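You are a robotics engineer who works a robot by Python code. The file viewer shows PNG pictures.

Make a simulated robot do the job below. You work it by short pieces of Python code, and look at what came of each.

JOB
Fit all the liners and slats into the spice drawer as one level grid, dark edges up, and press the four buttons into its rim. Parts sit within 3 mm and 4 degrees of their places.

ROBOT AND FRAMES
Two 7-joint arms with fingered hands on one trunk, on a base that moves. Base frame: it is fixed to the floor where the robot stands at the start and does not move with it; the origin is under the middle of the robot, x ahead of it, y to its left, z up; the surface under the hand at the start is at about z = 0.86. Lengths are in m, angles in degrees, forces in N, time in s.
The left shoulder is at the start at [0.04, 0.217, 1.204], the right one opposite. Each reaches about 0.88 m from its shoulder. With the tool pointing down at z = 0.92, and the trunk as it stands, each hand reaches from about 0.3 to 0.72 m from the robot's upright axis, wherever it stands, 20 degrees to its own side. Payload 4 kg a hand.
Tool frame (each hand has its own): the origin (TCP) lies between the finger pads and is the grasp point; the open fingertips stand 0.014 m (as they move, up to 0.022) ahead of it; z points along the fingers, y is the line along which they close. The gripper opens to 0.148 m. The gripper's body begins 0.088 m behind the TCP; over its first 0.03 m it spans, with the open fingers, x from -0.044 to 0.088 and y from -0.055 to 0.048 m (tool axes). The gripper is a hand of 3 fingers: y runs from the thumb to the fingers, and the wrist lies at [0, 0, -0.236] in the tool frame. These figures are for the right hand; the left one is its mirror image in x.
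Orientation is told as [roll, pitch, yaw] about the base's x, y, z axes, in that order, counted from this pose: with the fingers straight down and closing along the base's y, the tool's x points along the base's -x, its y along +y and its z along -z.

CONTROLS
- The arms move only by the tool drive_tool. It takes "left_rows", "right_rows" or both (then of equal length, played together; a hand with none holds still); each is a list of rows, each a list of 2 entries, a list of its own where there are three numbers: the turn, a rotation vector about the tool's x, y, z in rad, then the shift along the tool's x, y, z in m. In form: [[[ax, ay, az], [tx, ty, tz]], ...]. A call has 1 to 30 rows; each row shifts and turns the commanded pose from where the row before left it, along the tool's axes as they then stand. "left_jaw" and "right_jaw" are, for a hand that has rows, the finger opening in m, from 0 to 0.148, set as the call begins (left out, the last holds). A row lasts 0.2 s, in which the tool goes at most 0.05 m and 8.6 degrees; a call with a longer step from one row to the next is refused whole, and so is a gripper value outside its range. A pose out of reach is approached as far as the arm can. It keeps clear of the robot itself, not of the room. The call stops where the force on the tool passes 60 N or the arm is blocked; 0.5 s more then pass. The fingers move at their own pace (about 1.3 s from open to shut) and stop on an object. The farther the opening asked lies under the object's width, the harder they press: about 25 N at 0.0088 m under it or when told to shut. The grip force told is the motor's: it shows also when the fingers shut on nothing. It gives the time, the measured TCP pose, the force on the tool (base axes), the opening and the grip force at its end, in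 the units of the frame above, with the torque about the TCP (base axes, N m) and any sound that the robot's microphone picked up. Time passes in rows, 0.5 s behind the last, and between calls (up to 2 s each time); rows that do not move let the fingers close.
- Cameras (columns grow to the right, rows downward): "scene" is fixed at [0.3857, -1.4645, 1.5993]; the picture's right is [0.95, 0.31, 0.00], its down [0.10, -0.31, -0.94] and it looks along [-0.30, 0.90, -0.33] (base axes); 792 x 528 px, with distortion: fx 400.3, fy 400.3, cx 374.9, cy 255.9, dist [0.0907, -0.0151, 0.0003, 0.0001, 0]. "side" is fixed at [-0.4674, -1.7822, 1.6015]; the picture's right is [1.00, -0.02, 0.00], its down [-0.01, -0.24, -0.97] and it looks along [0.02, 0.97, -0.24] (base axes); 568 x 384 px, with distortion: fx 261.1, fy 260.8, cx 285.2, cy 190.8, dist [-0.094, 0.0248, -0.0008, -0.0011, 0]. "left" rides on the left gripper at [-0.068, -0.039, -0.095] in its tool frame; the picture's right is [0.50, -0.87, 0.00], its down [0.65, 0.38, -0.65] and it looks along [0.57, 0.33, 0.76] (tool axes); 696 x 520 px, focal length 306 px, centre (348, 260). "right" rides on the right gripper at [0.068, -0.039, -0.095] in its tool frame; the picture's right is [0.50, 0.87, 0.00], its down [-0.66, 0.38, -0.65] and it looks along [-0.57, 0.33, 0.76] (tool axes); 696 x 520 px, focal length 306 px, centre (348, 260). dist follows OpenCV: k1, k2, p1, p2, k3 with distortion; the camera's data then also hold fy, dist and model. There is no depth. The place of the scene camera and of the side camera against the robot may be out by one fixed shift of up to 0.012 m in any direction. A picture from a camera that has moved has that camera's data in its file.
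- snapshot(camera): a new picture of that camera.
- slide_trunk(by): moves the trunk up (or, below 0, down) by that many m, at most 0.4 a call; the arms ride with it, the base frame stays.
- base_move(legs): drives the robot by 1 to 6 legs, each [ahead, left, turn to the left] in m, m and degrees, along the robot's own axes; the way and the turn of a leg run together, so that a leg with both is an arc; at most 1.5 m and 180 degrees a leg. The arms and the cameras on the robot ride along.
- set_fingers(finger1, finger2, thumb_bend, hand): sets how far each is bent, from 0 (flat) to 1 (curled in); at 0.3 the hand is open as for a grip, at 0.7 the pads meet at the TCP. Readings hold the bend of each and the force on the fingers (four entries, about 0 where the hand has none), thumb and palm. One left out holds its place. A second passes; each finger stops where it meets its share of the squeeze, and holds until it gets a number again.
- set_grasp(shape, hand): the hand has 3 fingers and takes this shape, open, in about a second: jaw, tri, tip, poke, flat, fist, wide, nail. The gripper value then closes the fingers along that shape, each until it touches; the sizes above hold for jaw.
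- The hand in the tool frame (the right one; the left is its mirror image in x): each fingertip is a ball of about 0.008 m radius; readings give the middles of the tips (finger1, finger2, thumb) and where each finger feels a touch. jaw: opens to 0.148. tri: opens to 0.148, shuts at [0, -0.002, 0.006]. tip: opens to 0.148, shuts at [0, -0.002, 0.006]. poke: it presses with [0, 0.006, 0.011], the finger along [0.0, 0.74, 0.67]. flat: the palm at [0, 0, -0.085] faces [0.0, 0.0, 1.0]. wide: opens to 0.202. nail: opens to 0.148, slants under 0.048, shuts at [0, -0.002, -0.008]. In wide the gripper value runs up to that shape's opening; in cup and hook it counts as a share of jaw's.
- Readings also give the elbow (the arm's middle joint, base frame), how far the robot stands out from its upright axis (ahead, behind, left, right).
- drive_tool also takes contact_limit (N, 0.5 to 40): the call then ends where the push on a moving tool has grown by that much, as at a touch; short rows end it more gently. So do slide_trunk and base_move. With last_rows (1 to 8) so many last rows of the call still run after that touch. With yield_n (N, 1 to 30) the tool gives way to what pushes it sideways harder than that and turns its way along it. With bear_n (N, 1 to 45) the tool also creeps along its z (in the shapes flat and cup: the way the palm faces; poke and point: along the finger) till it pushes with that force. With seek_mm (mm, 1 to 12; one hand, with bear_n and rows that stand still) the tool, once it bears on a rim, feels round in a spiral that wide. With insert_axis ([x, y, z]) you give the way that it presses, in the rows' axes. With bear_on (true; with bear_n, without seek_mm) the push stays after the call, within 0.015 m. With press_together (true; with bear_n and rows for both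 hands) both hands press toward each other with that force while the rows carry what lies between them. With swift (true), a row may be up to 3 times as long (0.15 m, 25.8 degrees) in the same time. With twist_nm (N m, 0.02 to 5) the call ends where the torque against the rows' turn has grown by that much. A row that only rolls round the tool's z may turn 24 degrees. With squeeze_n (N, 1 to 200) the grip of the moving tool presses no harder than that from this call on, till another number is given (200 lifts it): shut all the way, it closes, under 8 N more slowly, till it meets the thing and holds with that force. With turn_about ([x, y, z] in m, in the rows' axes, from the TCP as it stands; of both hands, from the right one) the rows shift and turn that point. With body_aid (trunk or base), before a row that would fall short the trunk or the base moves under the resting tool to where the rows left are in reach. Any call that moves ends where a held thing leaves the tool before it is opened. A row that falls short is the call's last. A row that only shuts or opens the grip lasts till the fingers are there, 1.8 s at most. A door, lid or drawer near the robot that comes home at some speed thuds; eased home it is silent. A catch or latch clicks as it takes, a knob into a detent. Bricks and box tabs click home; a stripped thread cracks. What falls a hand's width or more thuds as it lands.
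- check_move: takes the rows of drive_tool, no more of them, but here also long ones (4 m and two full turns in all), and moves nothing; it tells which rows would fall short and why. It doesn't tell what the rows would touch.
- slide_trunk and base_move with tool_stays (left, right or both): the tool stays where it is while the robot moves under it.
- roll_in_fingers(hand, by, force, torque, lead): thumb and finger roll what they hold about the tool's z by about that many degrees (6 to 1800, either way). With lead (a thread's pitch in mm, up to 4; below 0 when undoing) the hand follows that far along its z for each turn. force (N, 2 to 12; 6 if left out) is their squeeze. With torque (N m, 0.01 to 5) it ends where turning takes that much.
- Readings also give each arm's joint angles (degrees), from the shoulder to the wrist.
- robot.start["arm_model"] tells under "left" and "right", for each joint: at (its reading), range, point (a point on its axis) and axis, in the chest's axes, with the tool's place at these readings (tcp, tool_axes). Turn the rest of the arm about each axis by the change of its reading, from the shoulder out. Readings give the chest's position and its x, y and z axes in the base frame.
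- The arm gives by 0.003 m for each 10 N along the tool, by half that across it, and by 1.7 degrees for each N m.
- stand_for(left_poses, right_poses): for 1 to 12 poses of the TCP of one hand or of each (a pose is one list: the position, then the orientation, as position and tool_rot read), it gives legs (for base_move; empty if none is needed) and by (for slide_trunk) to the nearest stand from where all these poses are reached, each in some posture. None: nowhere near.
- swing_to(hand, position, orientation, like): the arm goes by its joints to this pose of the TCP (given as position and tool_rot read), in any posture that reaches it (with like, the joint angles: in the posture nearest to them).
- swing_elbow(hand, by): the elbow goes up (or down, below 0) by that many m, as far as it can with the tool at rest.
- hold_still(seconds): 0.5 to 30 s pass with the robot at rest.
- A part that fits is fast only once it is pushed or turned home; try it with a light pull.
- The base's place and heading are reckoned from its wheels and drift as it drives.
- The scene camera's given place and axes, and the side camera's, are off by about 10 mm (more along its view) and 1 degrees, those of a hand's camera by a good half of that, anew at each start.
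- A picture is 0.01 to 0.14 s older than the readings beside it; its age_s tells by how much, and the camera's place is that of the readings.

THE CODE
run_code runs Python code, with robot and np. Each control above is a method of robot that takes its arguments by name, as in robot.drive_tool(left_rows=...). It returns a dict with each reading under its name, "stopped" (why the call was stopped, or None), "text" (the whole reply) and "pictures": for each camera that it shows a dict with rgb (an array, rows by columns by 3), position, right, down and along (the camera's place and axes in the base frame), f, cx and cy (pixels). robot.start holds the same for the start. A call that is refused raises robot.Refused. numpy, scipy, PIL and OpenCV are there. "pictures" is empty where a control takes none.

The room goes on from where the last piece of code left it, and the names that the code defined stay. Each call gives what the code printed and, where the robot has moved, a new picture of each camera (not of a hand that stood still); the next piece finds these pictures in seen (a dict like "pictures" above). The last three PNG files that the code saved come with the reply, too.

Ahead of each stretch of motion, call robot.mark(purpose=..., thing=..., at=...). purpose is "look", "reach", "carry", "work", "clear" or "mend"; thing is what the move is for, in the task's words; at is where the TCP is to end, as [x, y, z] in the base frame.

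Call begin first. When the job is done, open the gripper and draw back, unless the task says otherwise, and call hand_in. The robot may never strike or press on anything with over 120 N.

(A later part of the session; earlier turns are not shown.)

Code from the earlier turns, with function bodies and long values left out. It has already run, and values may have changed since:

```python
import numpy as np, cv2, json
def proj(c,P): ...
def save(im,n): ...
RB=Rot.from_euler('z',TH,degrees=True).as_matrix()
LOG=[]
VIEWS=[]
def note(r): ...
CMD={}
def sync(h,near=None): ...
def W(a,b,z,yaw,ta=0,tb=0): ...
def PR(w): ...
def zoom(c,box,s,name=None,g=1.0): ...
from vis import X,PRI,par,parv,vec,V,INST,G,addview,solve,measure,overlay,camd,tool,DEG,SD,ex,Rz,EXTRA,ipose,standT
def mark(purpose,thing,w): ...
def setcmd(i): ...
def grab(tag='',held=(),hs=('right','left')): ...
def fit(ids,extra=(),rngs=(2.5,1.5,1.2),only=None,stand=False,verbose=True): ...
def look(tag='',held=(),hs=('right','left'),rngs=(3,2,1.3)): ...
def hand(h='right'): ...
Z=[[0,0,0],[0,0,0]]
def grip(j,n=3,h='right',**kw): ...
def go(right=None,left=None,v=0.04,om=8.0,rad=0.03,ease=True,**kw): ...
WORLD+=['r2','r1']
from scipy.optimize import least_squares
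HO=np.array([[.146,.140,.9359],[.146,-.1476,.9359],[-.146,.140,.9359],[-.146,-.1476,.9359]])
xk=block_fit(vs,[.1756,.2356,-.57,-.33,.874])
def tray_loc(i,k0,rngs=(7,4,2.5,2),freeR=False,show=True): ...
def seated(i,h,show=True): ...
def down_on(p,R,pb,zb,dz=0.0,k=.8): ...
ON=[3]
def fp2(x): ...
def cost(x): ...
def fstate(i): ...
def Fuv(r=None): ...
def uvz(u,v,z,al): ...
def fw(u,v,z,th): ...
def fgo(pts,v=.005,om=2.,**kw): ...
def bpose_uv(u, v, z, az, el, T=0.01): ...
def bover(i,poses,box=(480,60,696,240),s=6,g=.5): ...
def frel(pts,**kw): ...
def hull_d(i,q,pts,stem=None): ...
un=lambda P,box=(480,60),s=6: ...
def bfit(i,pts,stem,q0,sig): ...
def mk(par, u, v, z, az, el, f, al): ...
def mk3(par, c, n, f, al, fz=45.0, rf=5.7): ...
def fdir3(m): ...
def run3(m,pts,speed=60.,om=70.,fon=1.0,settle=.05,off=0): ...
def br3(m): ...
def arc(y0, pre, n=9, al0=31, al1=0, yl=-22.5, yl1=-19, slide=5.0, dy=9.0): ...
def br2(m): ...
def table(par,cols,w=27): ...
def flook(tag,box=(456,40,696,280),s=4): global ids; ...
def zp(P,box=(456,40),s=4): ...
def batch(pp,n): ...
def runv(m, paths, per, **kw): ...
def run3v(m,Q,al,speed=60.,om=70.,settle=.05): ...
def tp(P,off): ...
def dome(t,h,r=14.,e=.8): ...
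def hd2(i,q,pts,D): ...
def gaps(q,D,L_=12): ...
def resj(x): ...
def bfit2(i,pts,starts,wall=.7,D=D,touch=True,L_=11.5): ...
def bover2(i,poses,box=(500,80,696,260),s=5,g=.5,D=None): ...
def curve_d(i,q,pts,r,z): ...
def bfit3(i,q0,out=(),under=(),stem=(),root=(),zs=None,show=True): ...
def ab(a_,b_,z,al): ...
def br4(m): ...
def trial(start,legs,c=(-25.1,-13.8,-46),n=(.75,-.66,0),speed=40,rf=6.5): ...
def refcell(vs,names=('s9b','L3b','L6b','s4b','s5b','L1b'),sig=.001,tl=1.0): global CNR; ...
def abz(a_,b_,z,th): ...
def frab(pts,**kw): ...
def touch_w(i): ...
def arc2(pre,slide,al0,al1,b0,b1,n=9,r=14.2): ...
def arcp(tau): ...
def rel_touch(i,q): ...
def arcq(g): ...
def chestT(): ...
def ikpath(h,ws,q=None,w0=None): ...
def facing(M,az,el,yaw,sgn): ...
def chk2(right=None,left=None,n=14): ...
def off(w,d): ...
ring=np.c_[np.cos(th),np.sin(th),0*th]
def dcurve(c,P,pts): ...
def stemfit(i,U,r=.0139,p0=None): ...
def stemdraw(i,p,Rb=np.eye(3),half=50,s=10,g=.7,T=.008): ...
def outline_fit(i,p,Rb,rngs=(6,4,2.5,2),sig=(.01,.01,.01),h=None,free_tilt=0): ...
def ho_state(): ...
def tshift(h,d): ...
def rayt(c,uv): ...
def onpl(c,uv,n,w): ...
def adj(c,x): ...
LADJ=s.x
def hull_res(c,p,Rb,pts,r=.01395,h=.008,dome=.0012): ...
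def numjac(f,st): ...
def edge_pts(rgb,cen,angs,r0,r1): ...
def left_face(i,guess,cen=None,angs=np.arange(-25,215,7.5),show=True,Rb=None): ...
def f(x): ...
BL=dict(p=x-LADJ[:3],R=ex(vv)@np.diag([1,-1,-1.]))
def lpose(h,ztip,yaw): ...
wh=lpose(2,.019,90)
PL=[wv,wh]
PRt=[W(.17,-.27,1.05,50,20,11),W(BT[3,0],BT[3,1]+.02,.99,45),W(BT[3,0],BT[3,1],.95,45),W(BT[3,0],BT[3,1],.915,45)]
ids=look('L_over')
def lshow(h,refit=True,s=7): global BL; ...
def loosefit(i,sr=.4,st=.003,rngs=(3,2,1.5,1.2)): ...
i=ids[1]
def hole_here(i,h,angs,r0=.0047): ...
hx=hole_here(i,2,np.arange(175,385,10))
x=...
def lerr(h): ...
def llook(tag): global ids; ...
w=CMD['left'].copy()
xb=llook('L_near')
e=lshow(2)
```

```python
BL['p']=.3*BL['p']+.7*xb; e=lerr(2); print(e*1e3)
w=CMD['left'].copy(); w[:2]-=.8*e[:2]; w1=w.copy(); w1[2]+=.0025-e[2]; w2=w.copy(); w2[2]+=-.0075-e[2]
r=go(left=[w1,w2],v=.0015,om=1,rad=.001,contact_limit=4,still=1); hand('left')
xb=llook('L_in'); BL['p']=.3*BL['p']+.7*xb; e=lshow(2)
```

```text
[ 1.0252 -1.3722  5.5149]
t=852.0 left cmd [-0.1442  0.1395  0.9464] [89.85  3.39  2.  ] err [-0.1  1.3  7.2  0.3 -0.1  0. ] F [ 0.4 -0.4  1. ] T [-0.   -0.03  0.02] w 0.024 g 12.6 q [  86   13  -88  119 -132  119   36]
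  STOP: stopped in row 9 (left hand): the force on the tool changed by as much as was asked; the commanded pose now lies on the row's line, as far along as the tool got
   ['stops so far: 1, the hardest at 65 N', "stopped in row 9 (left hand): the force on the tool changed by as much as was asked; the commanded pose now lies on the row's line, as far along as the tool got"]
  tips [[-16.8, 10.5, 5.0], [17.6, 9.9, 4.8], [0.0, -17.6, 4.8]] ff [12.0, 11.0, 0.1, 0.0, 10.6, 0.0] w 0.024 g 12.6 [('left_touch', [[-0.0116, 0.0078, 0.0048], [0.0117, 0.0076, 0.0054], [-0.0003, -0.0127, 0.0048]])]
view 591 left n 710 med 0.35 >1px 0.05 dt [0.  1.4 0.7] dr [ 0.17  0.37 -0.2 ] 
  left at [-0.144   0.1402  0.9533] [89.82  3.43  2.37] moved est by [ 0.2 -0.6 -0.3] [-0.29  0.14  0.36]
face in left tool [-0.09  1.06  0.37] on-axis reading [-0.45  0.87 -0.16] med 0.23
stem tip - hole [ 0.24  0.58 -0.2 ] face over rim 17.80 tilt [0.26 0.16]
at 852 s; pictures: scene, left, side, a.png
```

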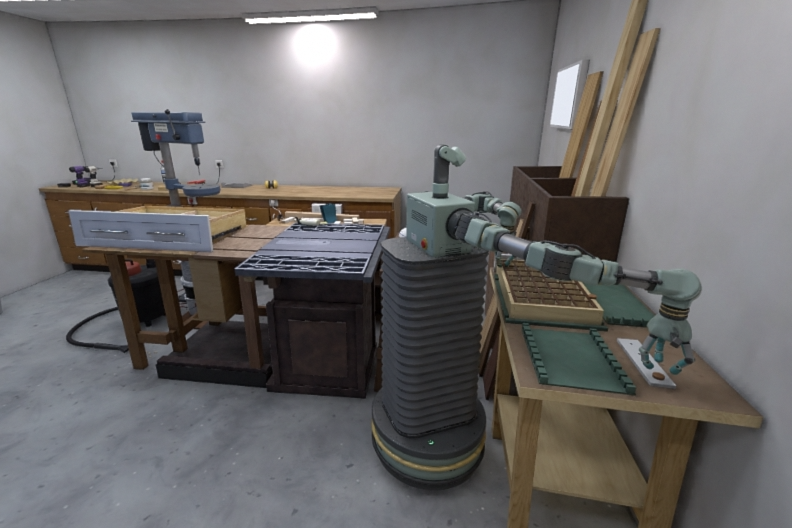

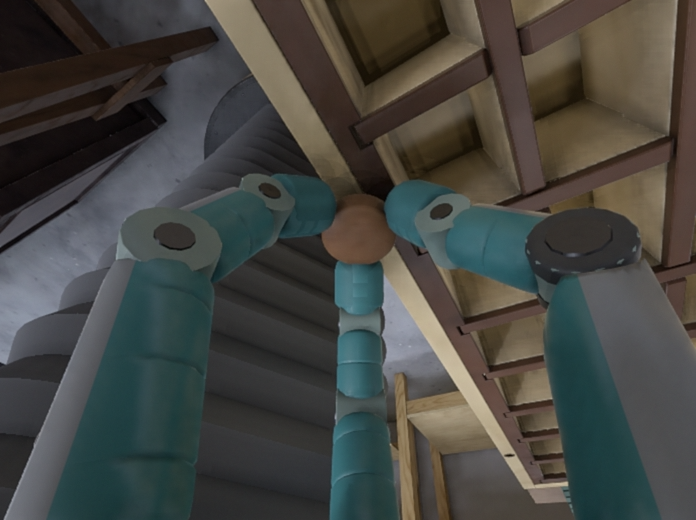

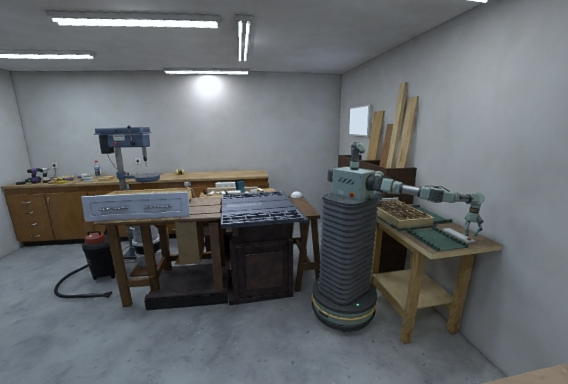

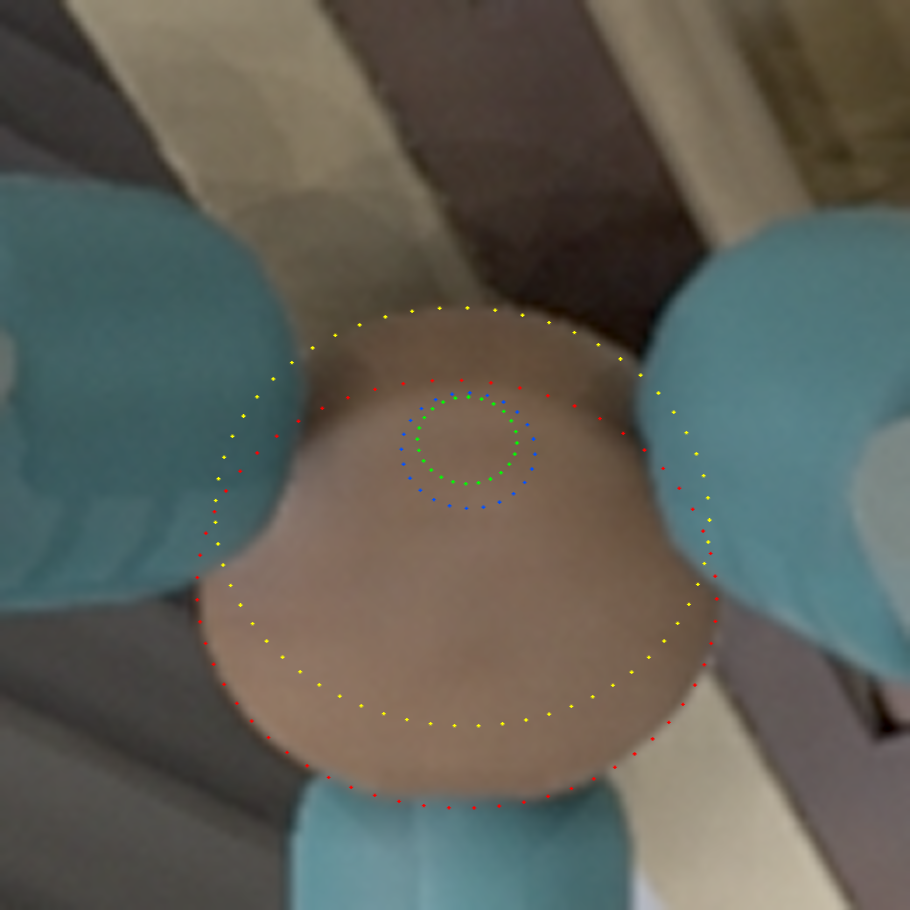

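```python
for l in LOG:
    if 695<l['time_s']<737: print(l['time_s'],l['right_position'],l['right_force'],l['right_gripper_force'],(l['stopped'] or '')[:30],l.get('heard'),l.get('right_touch'))
for i in (466,468,470,486,488):
    p,R=tool(i); h=0 if i<480 else 1; print(i,VIEWS[i]['tag'],((p-HO[h])*1e3).round(2))
```

```text
695.4 [0.7672, -0.0986, 0.8876] [0.4, -0.1, 0.4] 10.9  None [[0.0116, 0.006, 0.0055], [-0.0122, 0.0074, 0.0053], [-0.0012, -0.0143, 0.0063]]
697.4 [0.7666, -0.0977, 0.9228] [1.1, 0.1, -0.8] 11.4  None [[0.0114, 0.0057, 0.005], [-0.012, 0.0075, 0.0066], [-0.0011, -0.0142, 0.0058]]
702.1 [0.6423, 0.3865, 0.9742] [0.3, -0.3, -0.3] 11.0  None [[0.0121, 0.0061, 0.0044], [-0.0122, 0.0061, 0.0052], [-0.001, -0.0136, 0.0065]]
703.6 [0.6441, 0.3893, 0.9608] [0.4, 0.5, 0.0] 10.6  None [[0.0119, 0.0056, 0.0053], [-0.0128, 0.0058, 0.0063], [-0.0013, -0.0136, 0.0052]]
706.2 [0.6442, 0.3891, 0.9483] [-2.9, -1.2, 0.6] 15.8  None [[0.0121, 0.0061, 0.0049], [-0.0134, 0.0053, 0.0054], [-0.0013, -0.0141, 0.0051]]
708.5 [0.6429, 0.3887, 0.9484] [-0.2, -1.2, 18.6] 15.5  snap [[0.0125, 0.0059, 0.0049], [-0.0135, 0.0065, 0.0076], [-0.0012, -0.0135, 0.0053]]
710.3 [0.6419, 0.3886, 0.9469] [0.9, 2.5, -3.2] 16.1  None [[0.0111, 0.0062, 0.0057], [-0.013, 0.0069, 0.0061], [-0.0014, -0.0141, 0.0055]]
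711.5 [0.6428, 0.3876, 0.9489] [-0.2, 0.2, 0.3] 0.0  None None
716.4 [0.7755, -0.1569, 0.9131] [-0.3, -0.1, 0.6] 0.1  None None
718.2 [0.7756, -0.158, 0.8897] [0.4, 0.3, 0.0] 0.0  None None
719.3 [0.7758, -0.159, 0.8875] [-0.2, 0.0, -0.4] 0.0  None None
720.7 [0.7757, -0.1592, 0.8873] [-0.5, -0.5, 0.0] 11.1  None [[0.0106, 0.0059, 0.0062], [-0.0147, 0.007, 0.0055], [-0.0012, -0.0136, 0.0054]]
722.3 [0.7745, -0.16, 0.9092] [0.2, -1.2, -0.7] 10.7  None [[0.0108, 0.0061, 0.0059], [-0.0143, 0.0067, 0.0049], [-0.0008, -0.0132, 0.0056]]
725.1 [0.6813, 0.1055, 0.9765] [-0.2, 0.5, -0.5] 11.5  None [[0.0111, 0.0056, 0.0053], [-0.0143, 0.0067, 0.0048], [-0.0005, -0.014, 0.006]]
726.9 [0.6803, 0.1005, 0.9608] [0.5, -0.5, 0.6] 11.1  None [[0.0101, 0.0058, 0.0056], [-0.0141, 0.0066, 0.0053], [-0.0013, -0.0136, 0.0052]]
729.3 [0.6789, 0.1015, 0.9498] [0.9, 0.5, -0.5] 11.1  None [[0.0102, 0.006, 0.0055], [-0.014, 0.0067, 0.0056], [-0.0011, -0.014, 0.006]]
731.3 [0.6798, 0.1013, 0.9456] [0.3, -2.0, 19.8] 15.9  snap [[0.0113, 0.0061, 0.0073], [-0.0144, 0.0067, 0.0055], [-0.0002, -0.014, 0.0052]]
733.0 [0.6801, 0.1016, 0.9475] [-1.5, 1.2, -5.1] 15.7  None [[0.0101, 0.0059, 0.0059], [-0.0143, 0.0073, 0.0052], [-0.0008, -0.0124, 0.0053]]
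735.0 [0.6802, 0.1011, 0.9473] [0.7, -1.1, 0.0] 0.1  None None
466 b0_near [ 0.53  0.15 25.87]
468 b0_in [ 0.48 -0.18 12.41]
470 b0_press [-0.24  0.12 11.2 ]
486 b1_near [-1.58 -3.46 25.66]
488 b1_in [-1.53 -0.88 12.52]
at 852 s; pictures: none, as the robot has not moved
```

```python
mark('work','button',np.r_[HO[2,:2],.946])
ia=(PR(CMD['left'])[1].T@np.array([0,0,-1.])).tolist()
r=note(robot.drive_tool(left_rows=[Z]*3,bear_n=9,seek_mm=3,insert_axis=ia))
print('\n'.join(l for l in r['text'].split('\n') if not l.startswith(('right','chest','trunk','robot x','stands'))))
sync('left'); xb=llook('L_seek'); BL['p']=.3*BL['p']+.7*xb; e=lshow(2)
```

```text
time_s: 857.3
left_position: [0.355, 0.3506, 0.9463]
left_tool_rot: [2.7, -1.3, 96.9]
left_force: [-1.4, 0.8, 2.5]
left_mean force: [-0.09, 0.11, 4.81]
left_torque: [-0.04, 0.03, -0.03]
left_grip_width: 0.0247
left_gripper_force: 11.6
left_shape: wide
left_bend: [0.64, 0.65, 0.64]
left_finger forces: [11.4, 14.1, 0.0, 0.0, 9.0, 0.0]
left_fingertips: [[-0.0168, 0.0105, 0.005], [0.0153, 0.0106, 0.0046], [0.0, -0.0176, 0.0048]]
left_touch: [[-0.0129, 0.0086, 0.0048], [0.013, 0.0067, 0.0077], [0.0009, -0.013, 0.0044]]
left_joint angles: [84.6, 13.5, -87.8, 118.2, -131.3, 116.8, 35.7]
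left_elbow: [0.2291, 0.5921, 1.1703]
left joints allow a turn about the tool's z of: [220.0, -160.0]
the left tool went since the first touch: [0.0002, -0.0013, -0.0068]
stops so far: 1, the hardest at 65 N
stopped in row 3 (left hand): it sank and bears again, or is held from two sides; the commanded pose is now the measured one
view 593 left n 778 med 0.38 >1px 0.07 dt [0.3 0.2 0.4] dr [0.12 0.15 0.11] 
  left at [-0.145   0.1382  0.9462] [89.68  1.3   2.76] moved est by [-0.5 -0.2  0.1] [ 0.1  -0.    0.06]
face in left tool [-0.69  0.98 -0.04] on-axis reading [-0.54  1.05  0.18] med 0.26
stem tip - hole [-0.74 -1.63 -6.92] face over rim 11.07 tilt [0.66 2.28]
at 857 s; pictures: scene, left, side, a.png
```

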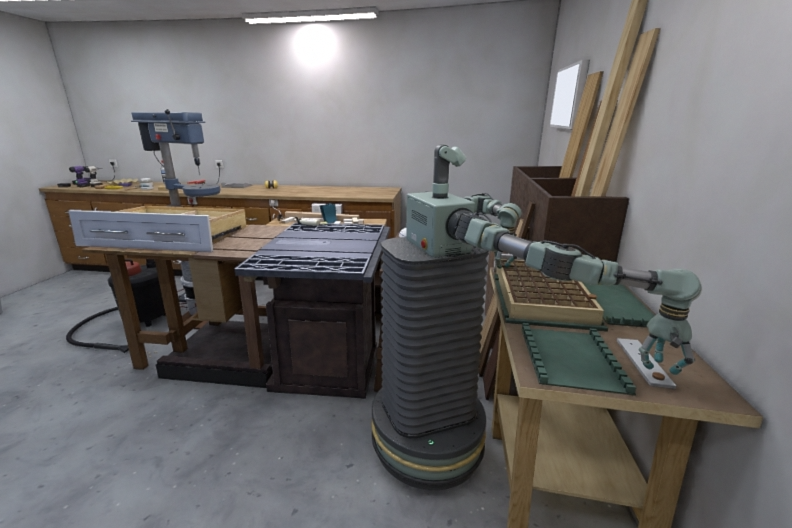

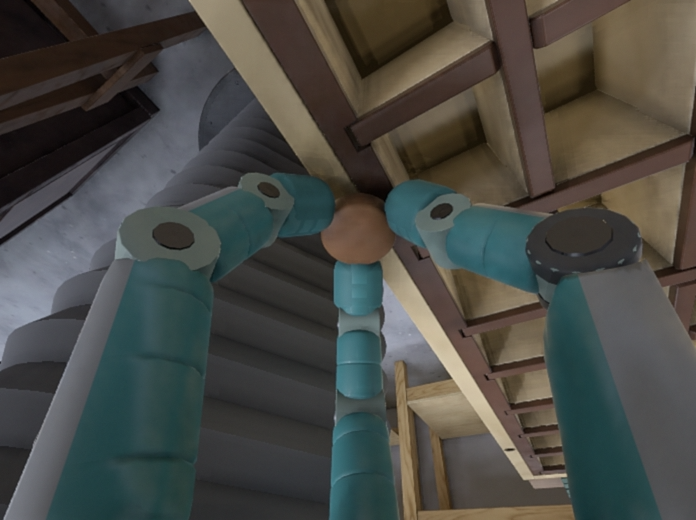

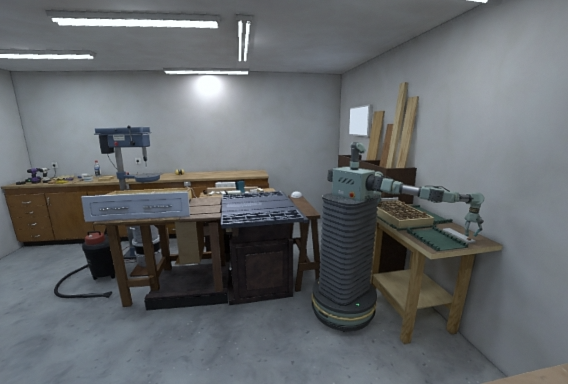

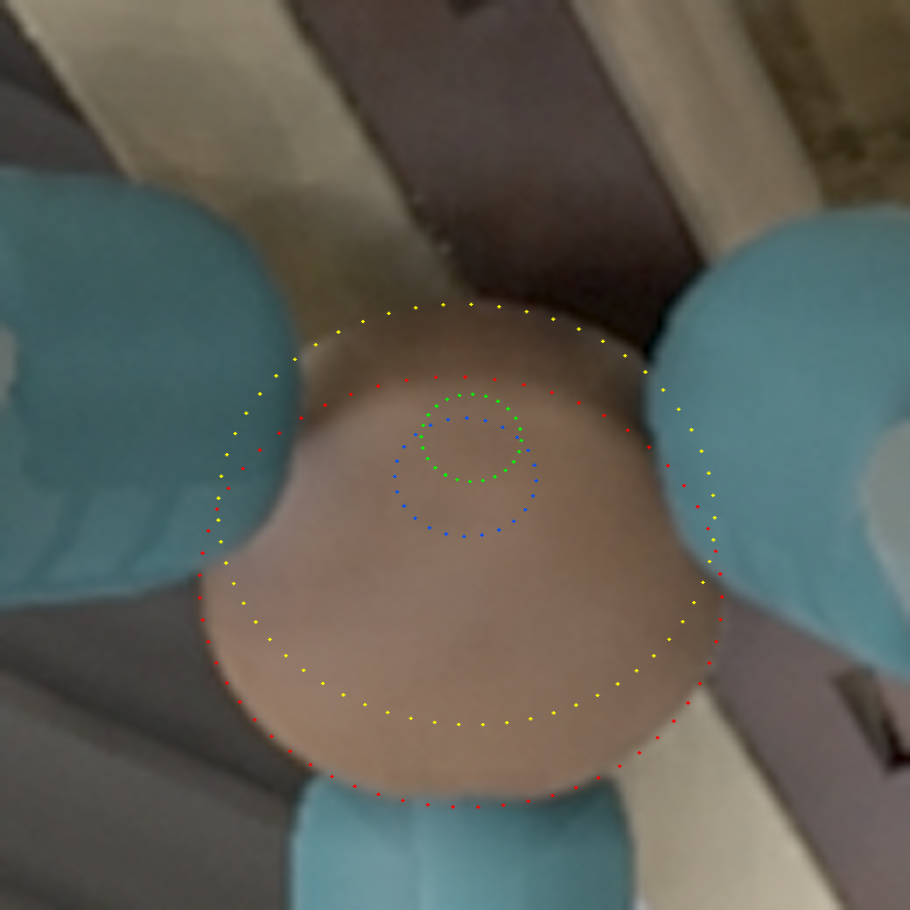

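```python
r=grip(.036,n=1,h='left')
c0=CMD['left']; top_=W(HO[2,0]-.0003,HO[2,1],.9359+.011+.014+.007,c0[3])
r=go(left=[np.r_[c0[:2],c0[2]+.010,c0[3:]],top_],v=.005,om=1,rad=.004,contact_limit=6); hand('left')
ids=grab('L_free')
for k in range(3): PRI['v%d.t%d'%(ids[1],k)]=(0,.002); PRI['v%d.r%d'%(ids[1],k)]=(0,.15*DEG)
fit([ids[1]],only=WORLD,rngs=(5,3,2,1.3)); setcmd(ids[1]); xs=seated(ids[1],2)
```

```text
t=858.7 None F [ 0.3 -0.9  0.4] T [ 0.01  0.01 -0.01]
  tips [[-21.5, 13.0, 6.3], [22.3, 13.2, 5.9], [0.0, -25.3, 6.1]] ff [0.1, 0.0, 0.1, 0.1, 0.0, 0.0] w 0.036 g 0.1 []
t=860.5 left cmd [-0.1457  0.1399  0.9679] [89.68  0.    0.  ] err [ 0.1 -0.3  0.3 -0.  -0.3 -0.1] F [-0.3 -0.4  0.5] T [-0.   -0.02  0.01] w 0.0375 g 0.1 q [  86   15  -85  121 -131  117   37]
   ['stops so far: 1, the hardest at 65 N']
  tips [[-21.5, 13.0, 6.3], [22.6, 13.4, 6.1], [-0.4, -26.2, 6.2]] ff [0.0, 0.0, 0.1, 0.0, 0.0, 0.0] w 0.0375 g 0.1 []
view 595 left n 879 med 0.36 >1px 0.07 dt [-0.4 -0.9  0.4] dr [ 0.08  0.16 -0.09] 
  left at [-0.1461  0.1393  0.9674] [89.61 -0.24  0.14] moved est by [-0.4 -0.6 -0.5] [-0.07 -0.24  0.14]
button 2 top centre - hole [ 0.05 -0.58  8.  ] n 59
at 860 s; pictures: scene, left, side, b.png
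```

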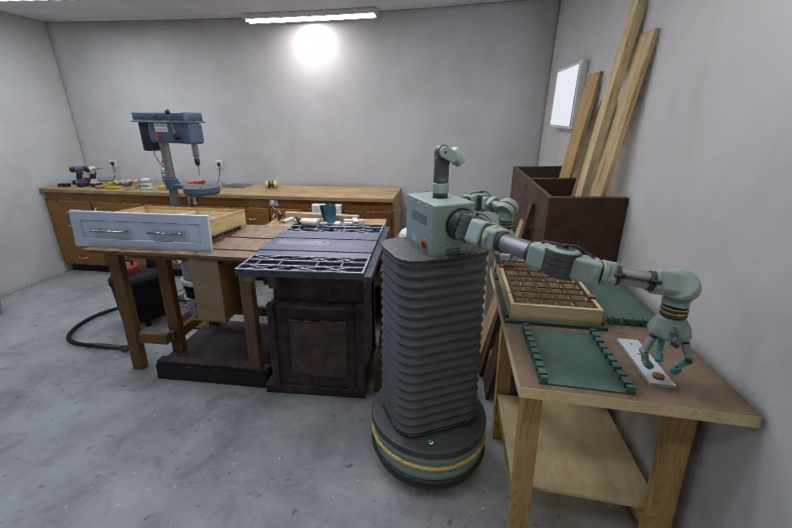

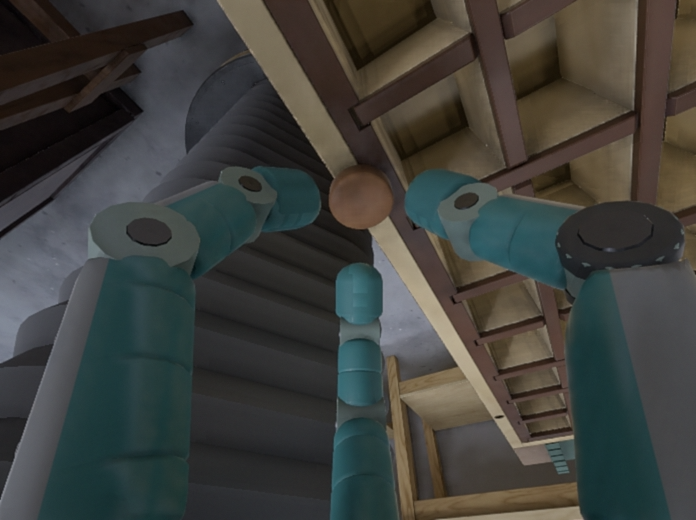

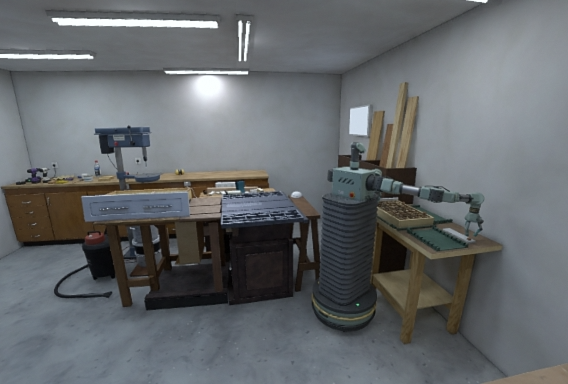

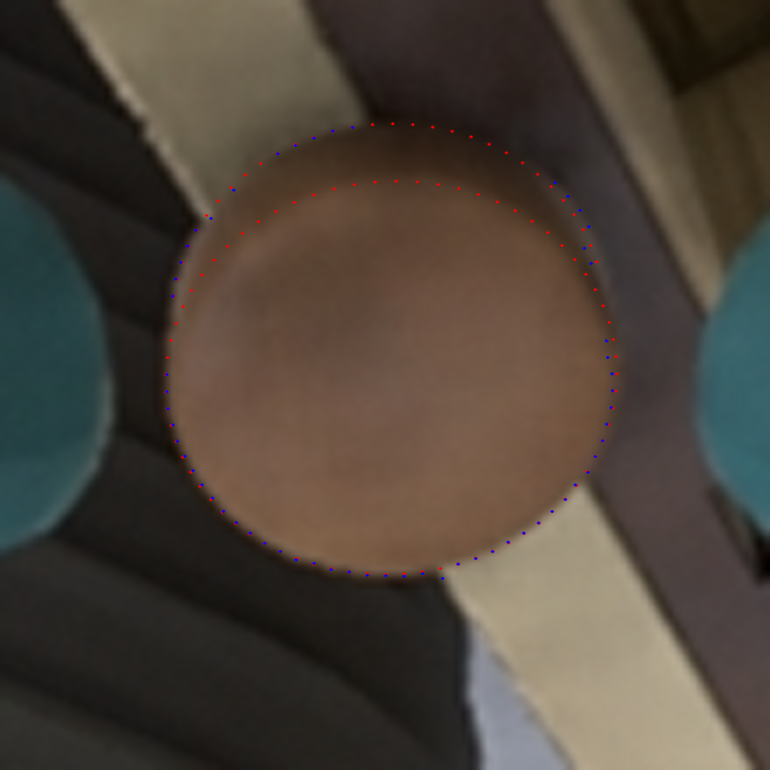

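```python
w=W(xs[0],xs[1],.9445+.014-.009,CMD['left'][3])
r=go(left=[w],v=.0016,om=1,left_jaw=.005,squeeze_n=25,contact_limit=22); hand('left'); print(r.get('heard'))
```

```text
t=864.7 left cmd [-0.1453  0.1393  0.9495] [89.61  0.    0.  ] err [ 4.5  2.2  7.1  0.3 -0.1 -0.5] F [ 2.   2.3 17.1] T [ 0.04 -0.11  0.04] w 0.0081 g 7.3 q [  85   15  -86  121 -132  116   37]
   ['heard: snap', 'stops so far: 1, the hardest at 65 N']
  tips [[-6.0, 4.9, 4.2], [5.9, 4.4, 3.8], [0.5, -6.6, 4.5]] ff [0.1, 0.0, 0.1, 0.0, 15.8, 0.0] w 0.0081 g 7.3 [('left_touch', [None, None, [-0.0001, -0.0056, 0.01]])]
snap
at 865 s; pictures: scene, left, side
```

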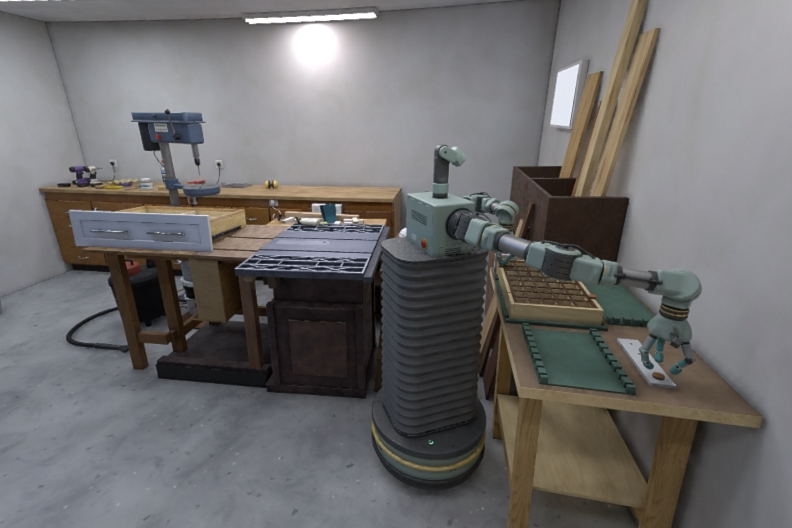

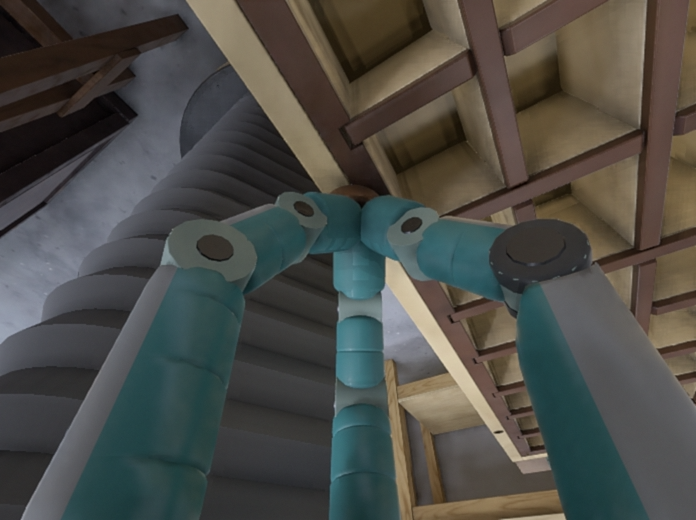

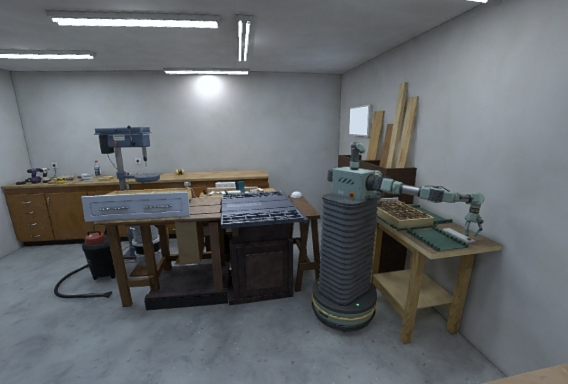

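```python
wl_=W(-.22,.35,1.10,135); mark('clear','button',wl_)
c0=CMD['left']
r=go(left=[W(c0[0],c0[1],.985,c0[3])],v=.012,om=2)
r=go(left=[W(-.15,.17,1.05,100),wl_],v=.035,om=6,rad=.04,left_jaw=.14,still=1); sync('left')
ids=look('b3_hover'); print(ON); x,p,R,pb=tray_loc(ids[0],3)
save(overlay(ids[1],s=2),'b.png')
```

```text
t=865.9 left cmd [-0.1408  0.1415  0.985 ] [89.95  0.    0.  ] err [ -3.6  -1.4 -26.7  -0.2  -0.3   0. ] F [0.1 0.6 0.8] T [-0.    0.04 -0.05] w 0.0048 g 0.0 q [  85   15  -86  121 -131  116   37]
  STOP: stopped in row 4 (left hand): the held thing left the tool; the commanded pose is now the measured one
   ['stops so far: 1, the hardest at 65 N', 'stopped in row 4 (left hand): the held thing left the tool; the commanded pose is now the measured one']
t=869.6 left cmd [-0.22  0.35  1.1 ] [135.   0.   0.] err [ 1.7 -1.9  0.4  0.1  0.3  0. ] F [ 0.5  0.4 -0.4] T [0.   0.02 0.01] w 0.1389 g 0.1 q [ 101   49  -76  121 -121  132   42]
   ['stops so far: 1, the hardest at 65 N']
view 596 right n 18 med 0.15 >1px 0.11 dt [-0.9 -0.   0.8] dr [0.05 0.01 0.04] 
view 597 left n 1109 med 0.16 >1px 0.03 dt [-0.2 -0.1  1.1] dr [ 0.08 -0.05 -0.1 ] 
  right at [ 0.2048 -0.5401  0.9195] [45.16  0.11  0.07] moved est by [ 0.  -0.9  0.6] [-0.    0.   -0.05]
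  left at [-0.2193  0.3479  1.0998] [134.96   0.4   -0.16] moved est by [-1.  -0.3 -0.6] [-0.09  0.13 -0.17]
[3]
tray shift [1.03 0.33 0.61] own [ 0.13 -0.23] dz,dr,dh [-0.   -0.07 -0.  ] n 308 med 0.14
TCP - button top (world) [-1.85 -0.3  36.16] tips over block 30.94 yaw,tilt (np.float64(45.164808034882924), array([0.1138, 0.0657]))
at 870 s; pictures: scene, left, side, a.png, b.png
```

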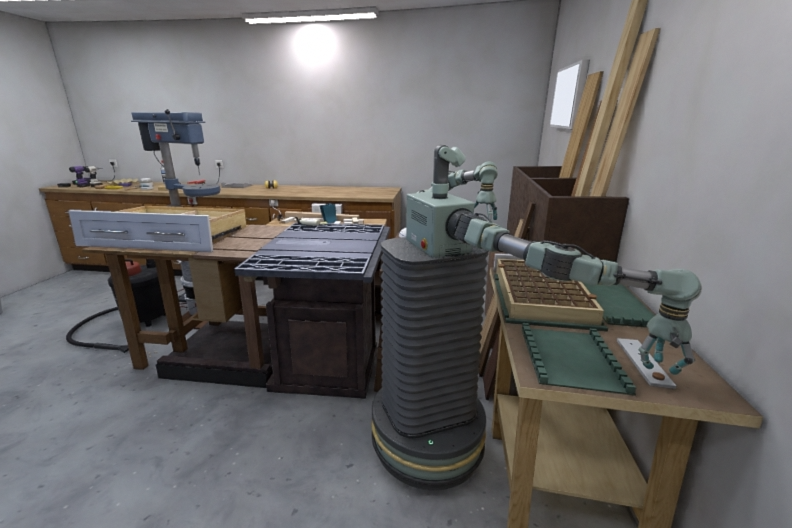

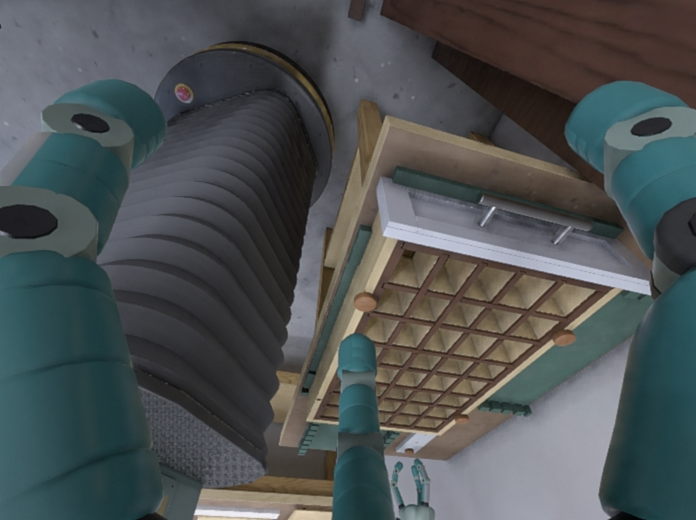

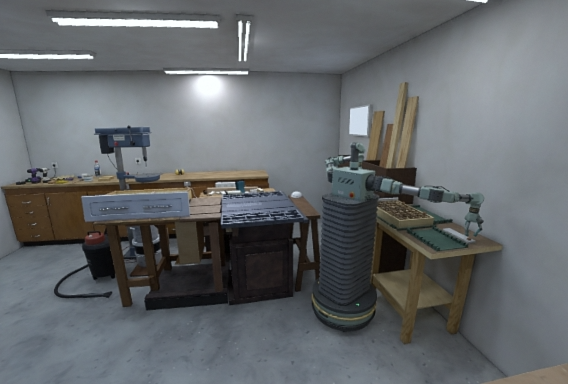

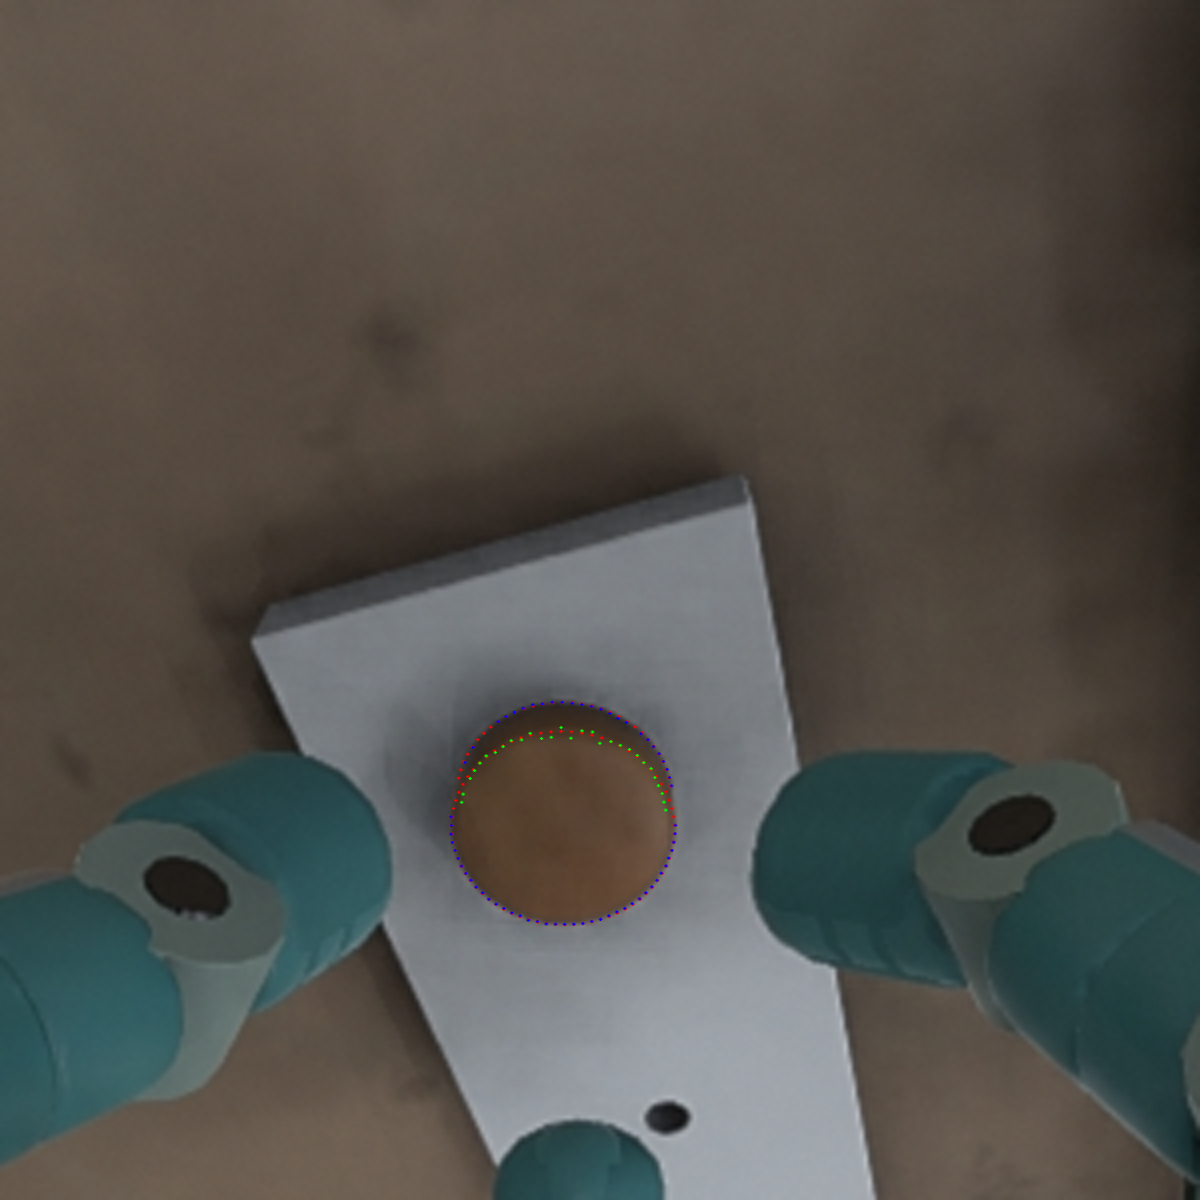

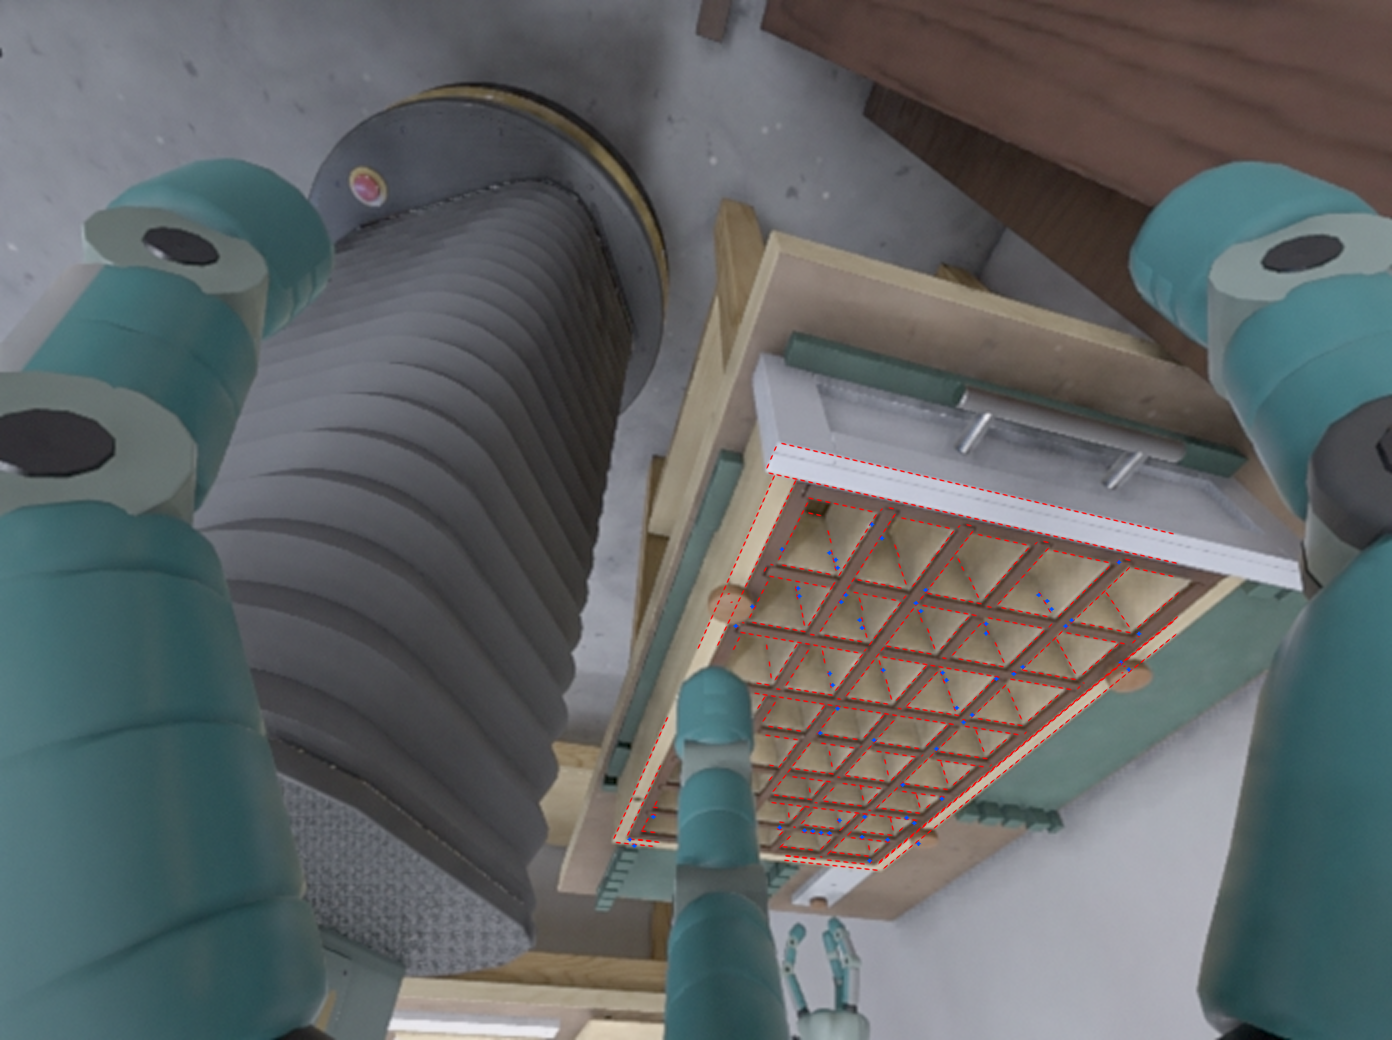

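```python
mark('reach','button',np.r_[pb[:2],.886])
r=down_on(p,R,pb,xk[4]+x[2],dz=-.0035,k=.85); hand()
ids=grab('b3_down'); x,p,R,pb=tray_loc(ids[0],3)
seen_=set()
for c in VIEWS:
    if c['stand'] not in seen_ and 'odo' in c:
        seen_.add(c['stand']); Rs,ts=standT(c['stand']); o=c['odo']; print(c['stand'],o,(Rs@(np.r_[o[:2],0]@RB)+ts).round(3))
```

```text
t=872.2 right cmd [ 0.2064 -0.5399  0.885 ] [45.16  0.    0.  ] err [ 1.3 -1.   0.8 -0.1  0.1  0.1] F [ 0.  -0.6  0.7] T [-0.05 -0.   -0.01] w 0.0413 g 0.1 q [  67   80  -78   44 -114   95    9]
  STOP: stopped in row 10 (right hand): the force on the tool changed by as much as was asked; the commanded pose now lies on the row's line, as far along as the tool got
   ['stops so far: 1, the hardest at 65 N', "stopped in row 10 (right hand): the force on the tool changed by as much as was asked; the commanded pose now lies on the row's line, as far along as the tool got"]
  tips [[24.8, 14.3, 6.9], [-24.7, 14.1, 5.7], [0.1, -29.3, 5.6]] ff [0.0, 0.0, 0.0, 0.1, 0.5, 0.0] w 0.0413 g 0.1 [('right_touch', [None, None, [-0.0001, -0.031, 0.0152]])]
tray shift [ 2.04  0.21 -0.62] own [ 0.09 -0.22] dz,dr,dh [-0.   -0.03 -0.  ] n 288 med 0.13
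TCP - button top (world) [1.16 0.59 3.57] tips over block -1.64 yaw,tilt (np.float64(45.13137279543261), array([0.0839, 0.0524]))
0 [-0.0012, -0.0017, -0.1] [-0.546 -0.163  0.   ]
1 [0.0674, 0.1789, 7.6] [-0.453  0.005 -0.   ]
2 [0.0624, 0.1795, 33.0] [-0.458  0.007  0.   ]
3 [0.0623, 0.1789, 53.9] [-0.458  0.005 -0.   ]
4 [0.0662, 0.1806, 20.5] [-0.454  0.007 -0.   ]
5 [0.067, 0.1794, 36.8] [-0.454  0.005 -0.   ]
6 [0.0686, 0.1338, 36.5] [-0.456 -0.04  -0.   ]
at 872 s; pictures: scene, right, side, a.png
```

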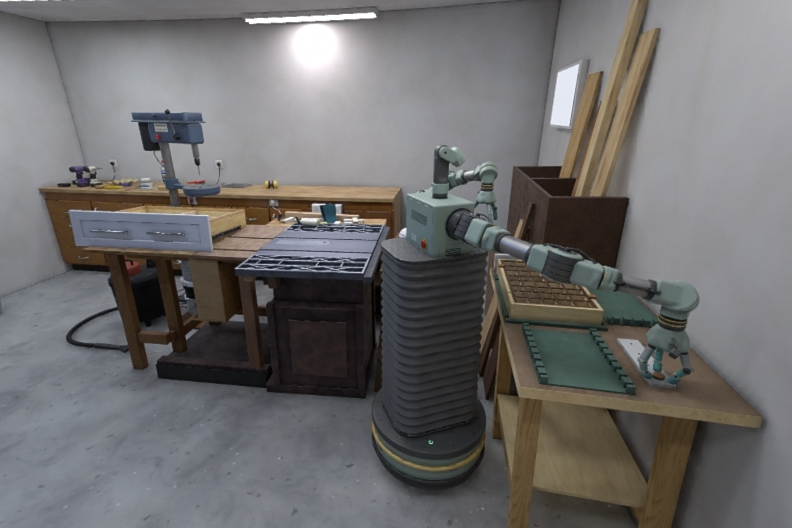

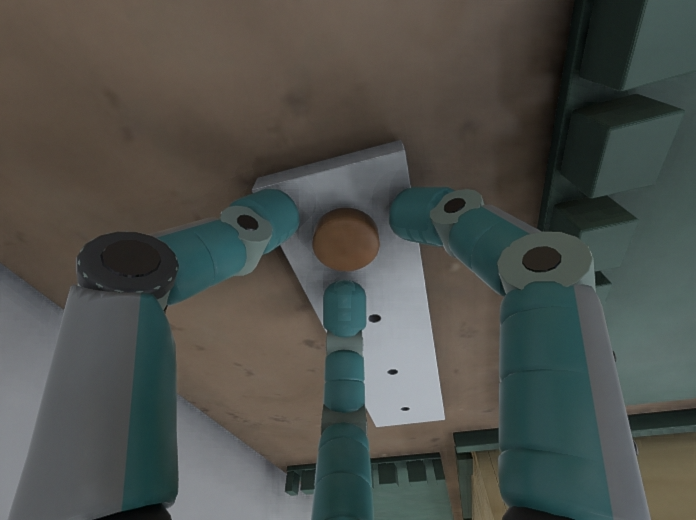

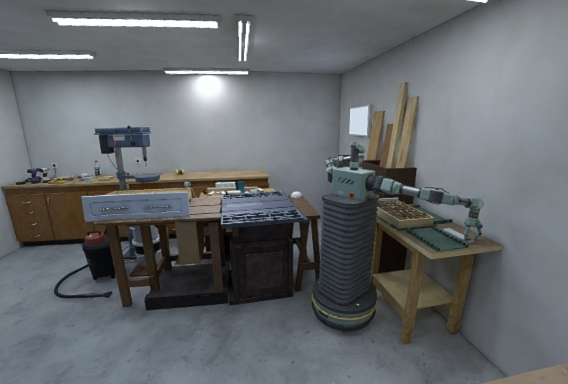

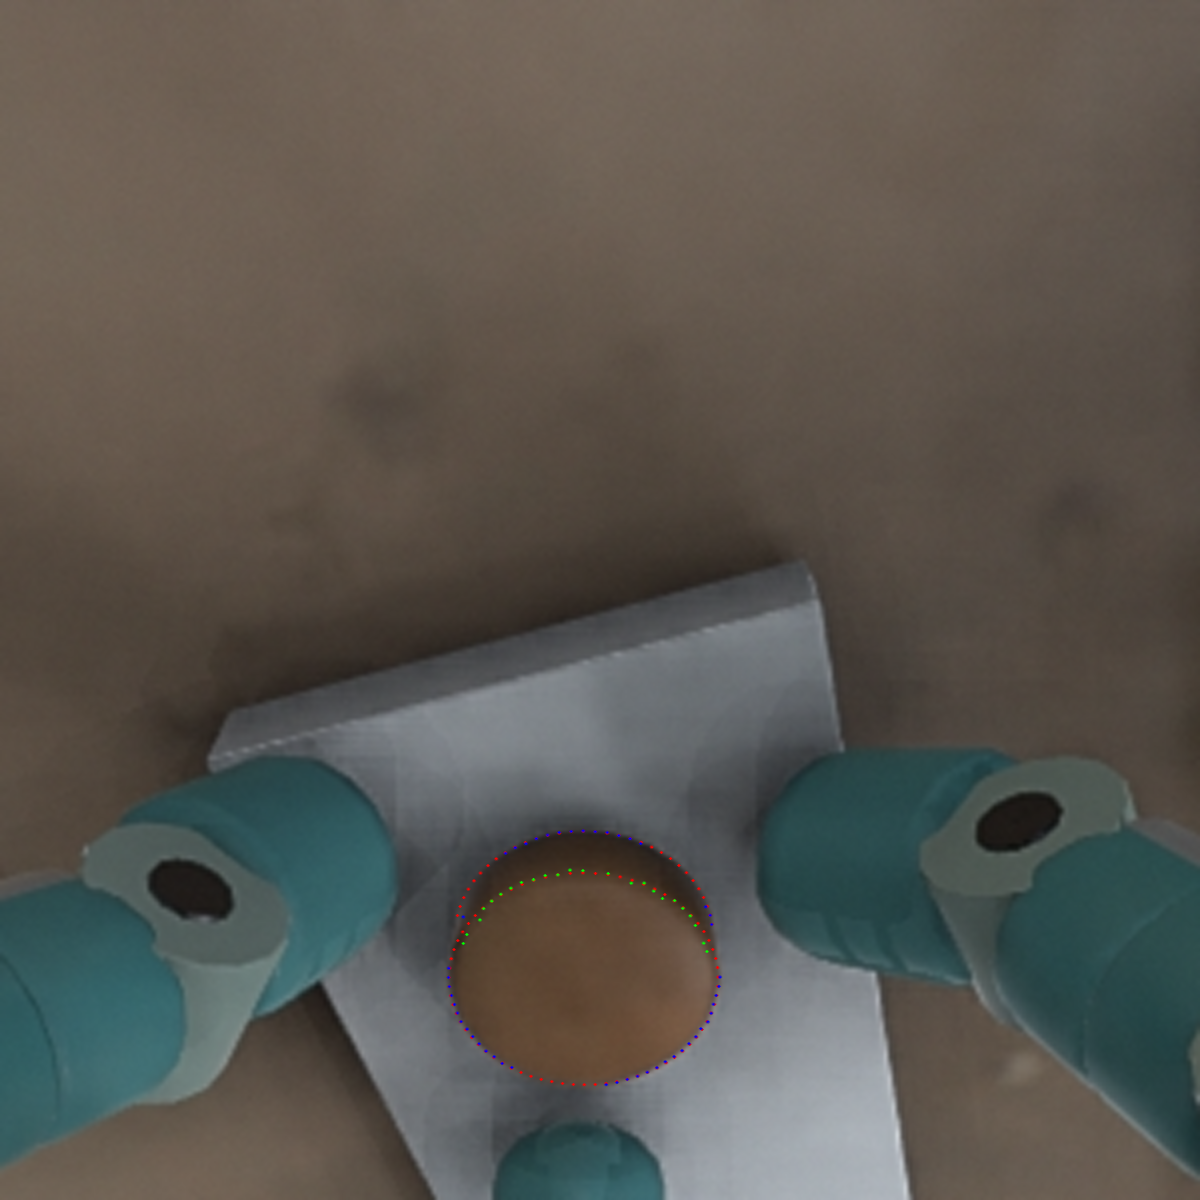

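```python
r=grip(0.0,n=1,squeeze_n=10)
ids=grab('b3_grip'); x,p,R,pb=tray_loc(ids[0],3)
BH=dict(p=R.T@(pb-p),R=R.T.copy()); print('held',BH['p'])
if BH['p'][2]<.005 and all(t is not None for t in (r.get('right_touch') or [None])):
    mark('carry','button',np.r_[HO[3,:2],.974])
    sync('right'); w=CMD['right'].copy(); w[2]+=.024
    r=go(right=[w],v=.004,om=1,contact_limit=8); hand()
    ids=grab('b3_lift'); p,R=tool(ids[0]); pb,Rb,im=outline_fit(ids[0],p+R@BH['p'],R@BH['R'],rngs=(4,2.5,2)); print('face in tool',(R.T@(pb-p)*1e3).round(2)); save(im,'b.png')
```

```text
t=873.6 None F [ 0.9 -0.8 -0.1] T [-0.06 -0.01  0.  ]
  tips [[17.6, 10.6, 5.6], [-17.0, 9.5, 4.4], [-0.2, -17.5, 5.6]] ff [8.1, 7.7, 0.0, 0.1, 10.0, 0.0] w 0.0226 g 10.5 [('right_touch', [[0.0126, 0.0075, 0.0062], [-0.0125, 0.0068, 0.005], [0.001, -0.0128, 0.0078]])]
tray shift [ 2.08  0.16 -0.71] own [-0.45  0.7 ] dz,dr,dh [-0. -0. -0.] n 240 med 0.11
TCP - button top (world) [ 1.54 -0.58  3.55] tips over block -1.66 yaw,tilt (np.float64(45.12960619790177), array([0.0716, 0.0425]))
held [0.0007 0.0015 0.0036]
t=875.7 right cmd [ 0.2075 -0.5413  0.9098] [45.05  0.06  0.08] err [ 0.5  2.2 -0.7 -0.   0.1  0.1] F [ 0.4 -0.2 -0.1] T [-0.01  0.02  0.04] w 0.0227 g 9.7 q [  71   81  -78   46 -118  100    8]
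   ['stops so far: 1, the hardest at 65 N']
  tips [[17.8, 10.2, 4.9], [-16.2, 9.4, 5.8], [-0.2, -17.5, 5.6]] ff [9.4, 8.4, 0.0, 0.0, 9.7, 0.1] w 0.0227 g 9.7 [('right_touch', [[0.0134, 0.0077, 0.0058], [-0.0114, 0.0072, 0.0044], [0.0011, -0.0115, 0.0062]])]
outline shift [-0.26  0.19 -0.28] [ 0. -0.] n 53 med 0.10
face in tool [0.73 1.81 3.83]
at 876 s; pictures: scene, right, side, a.png, b.png
```

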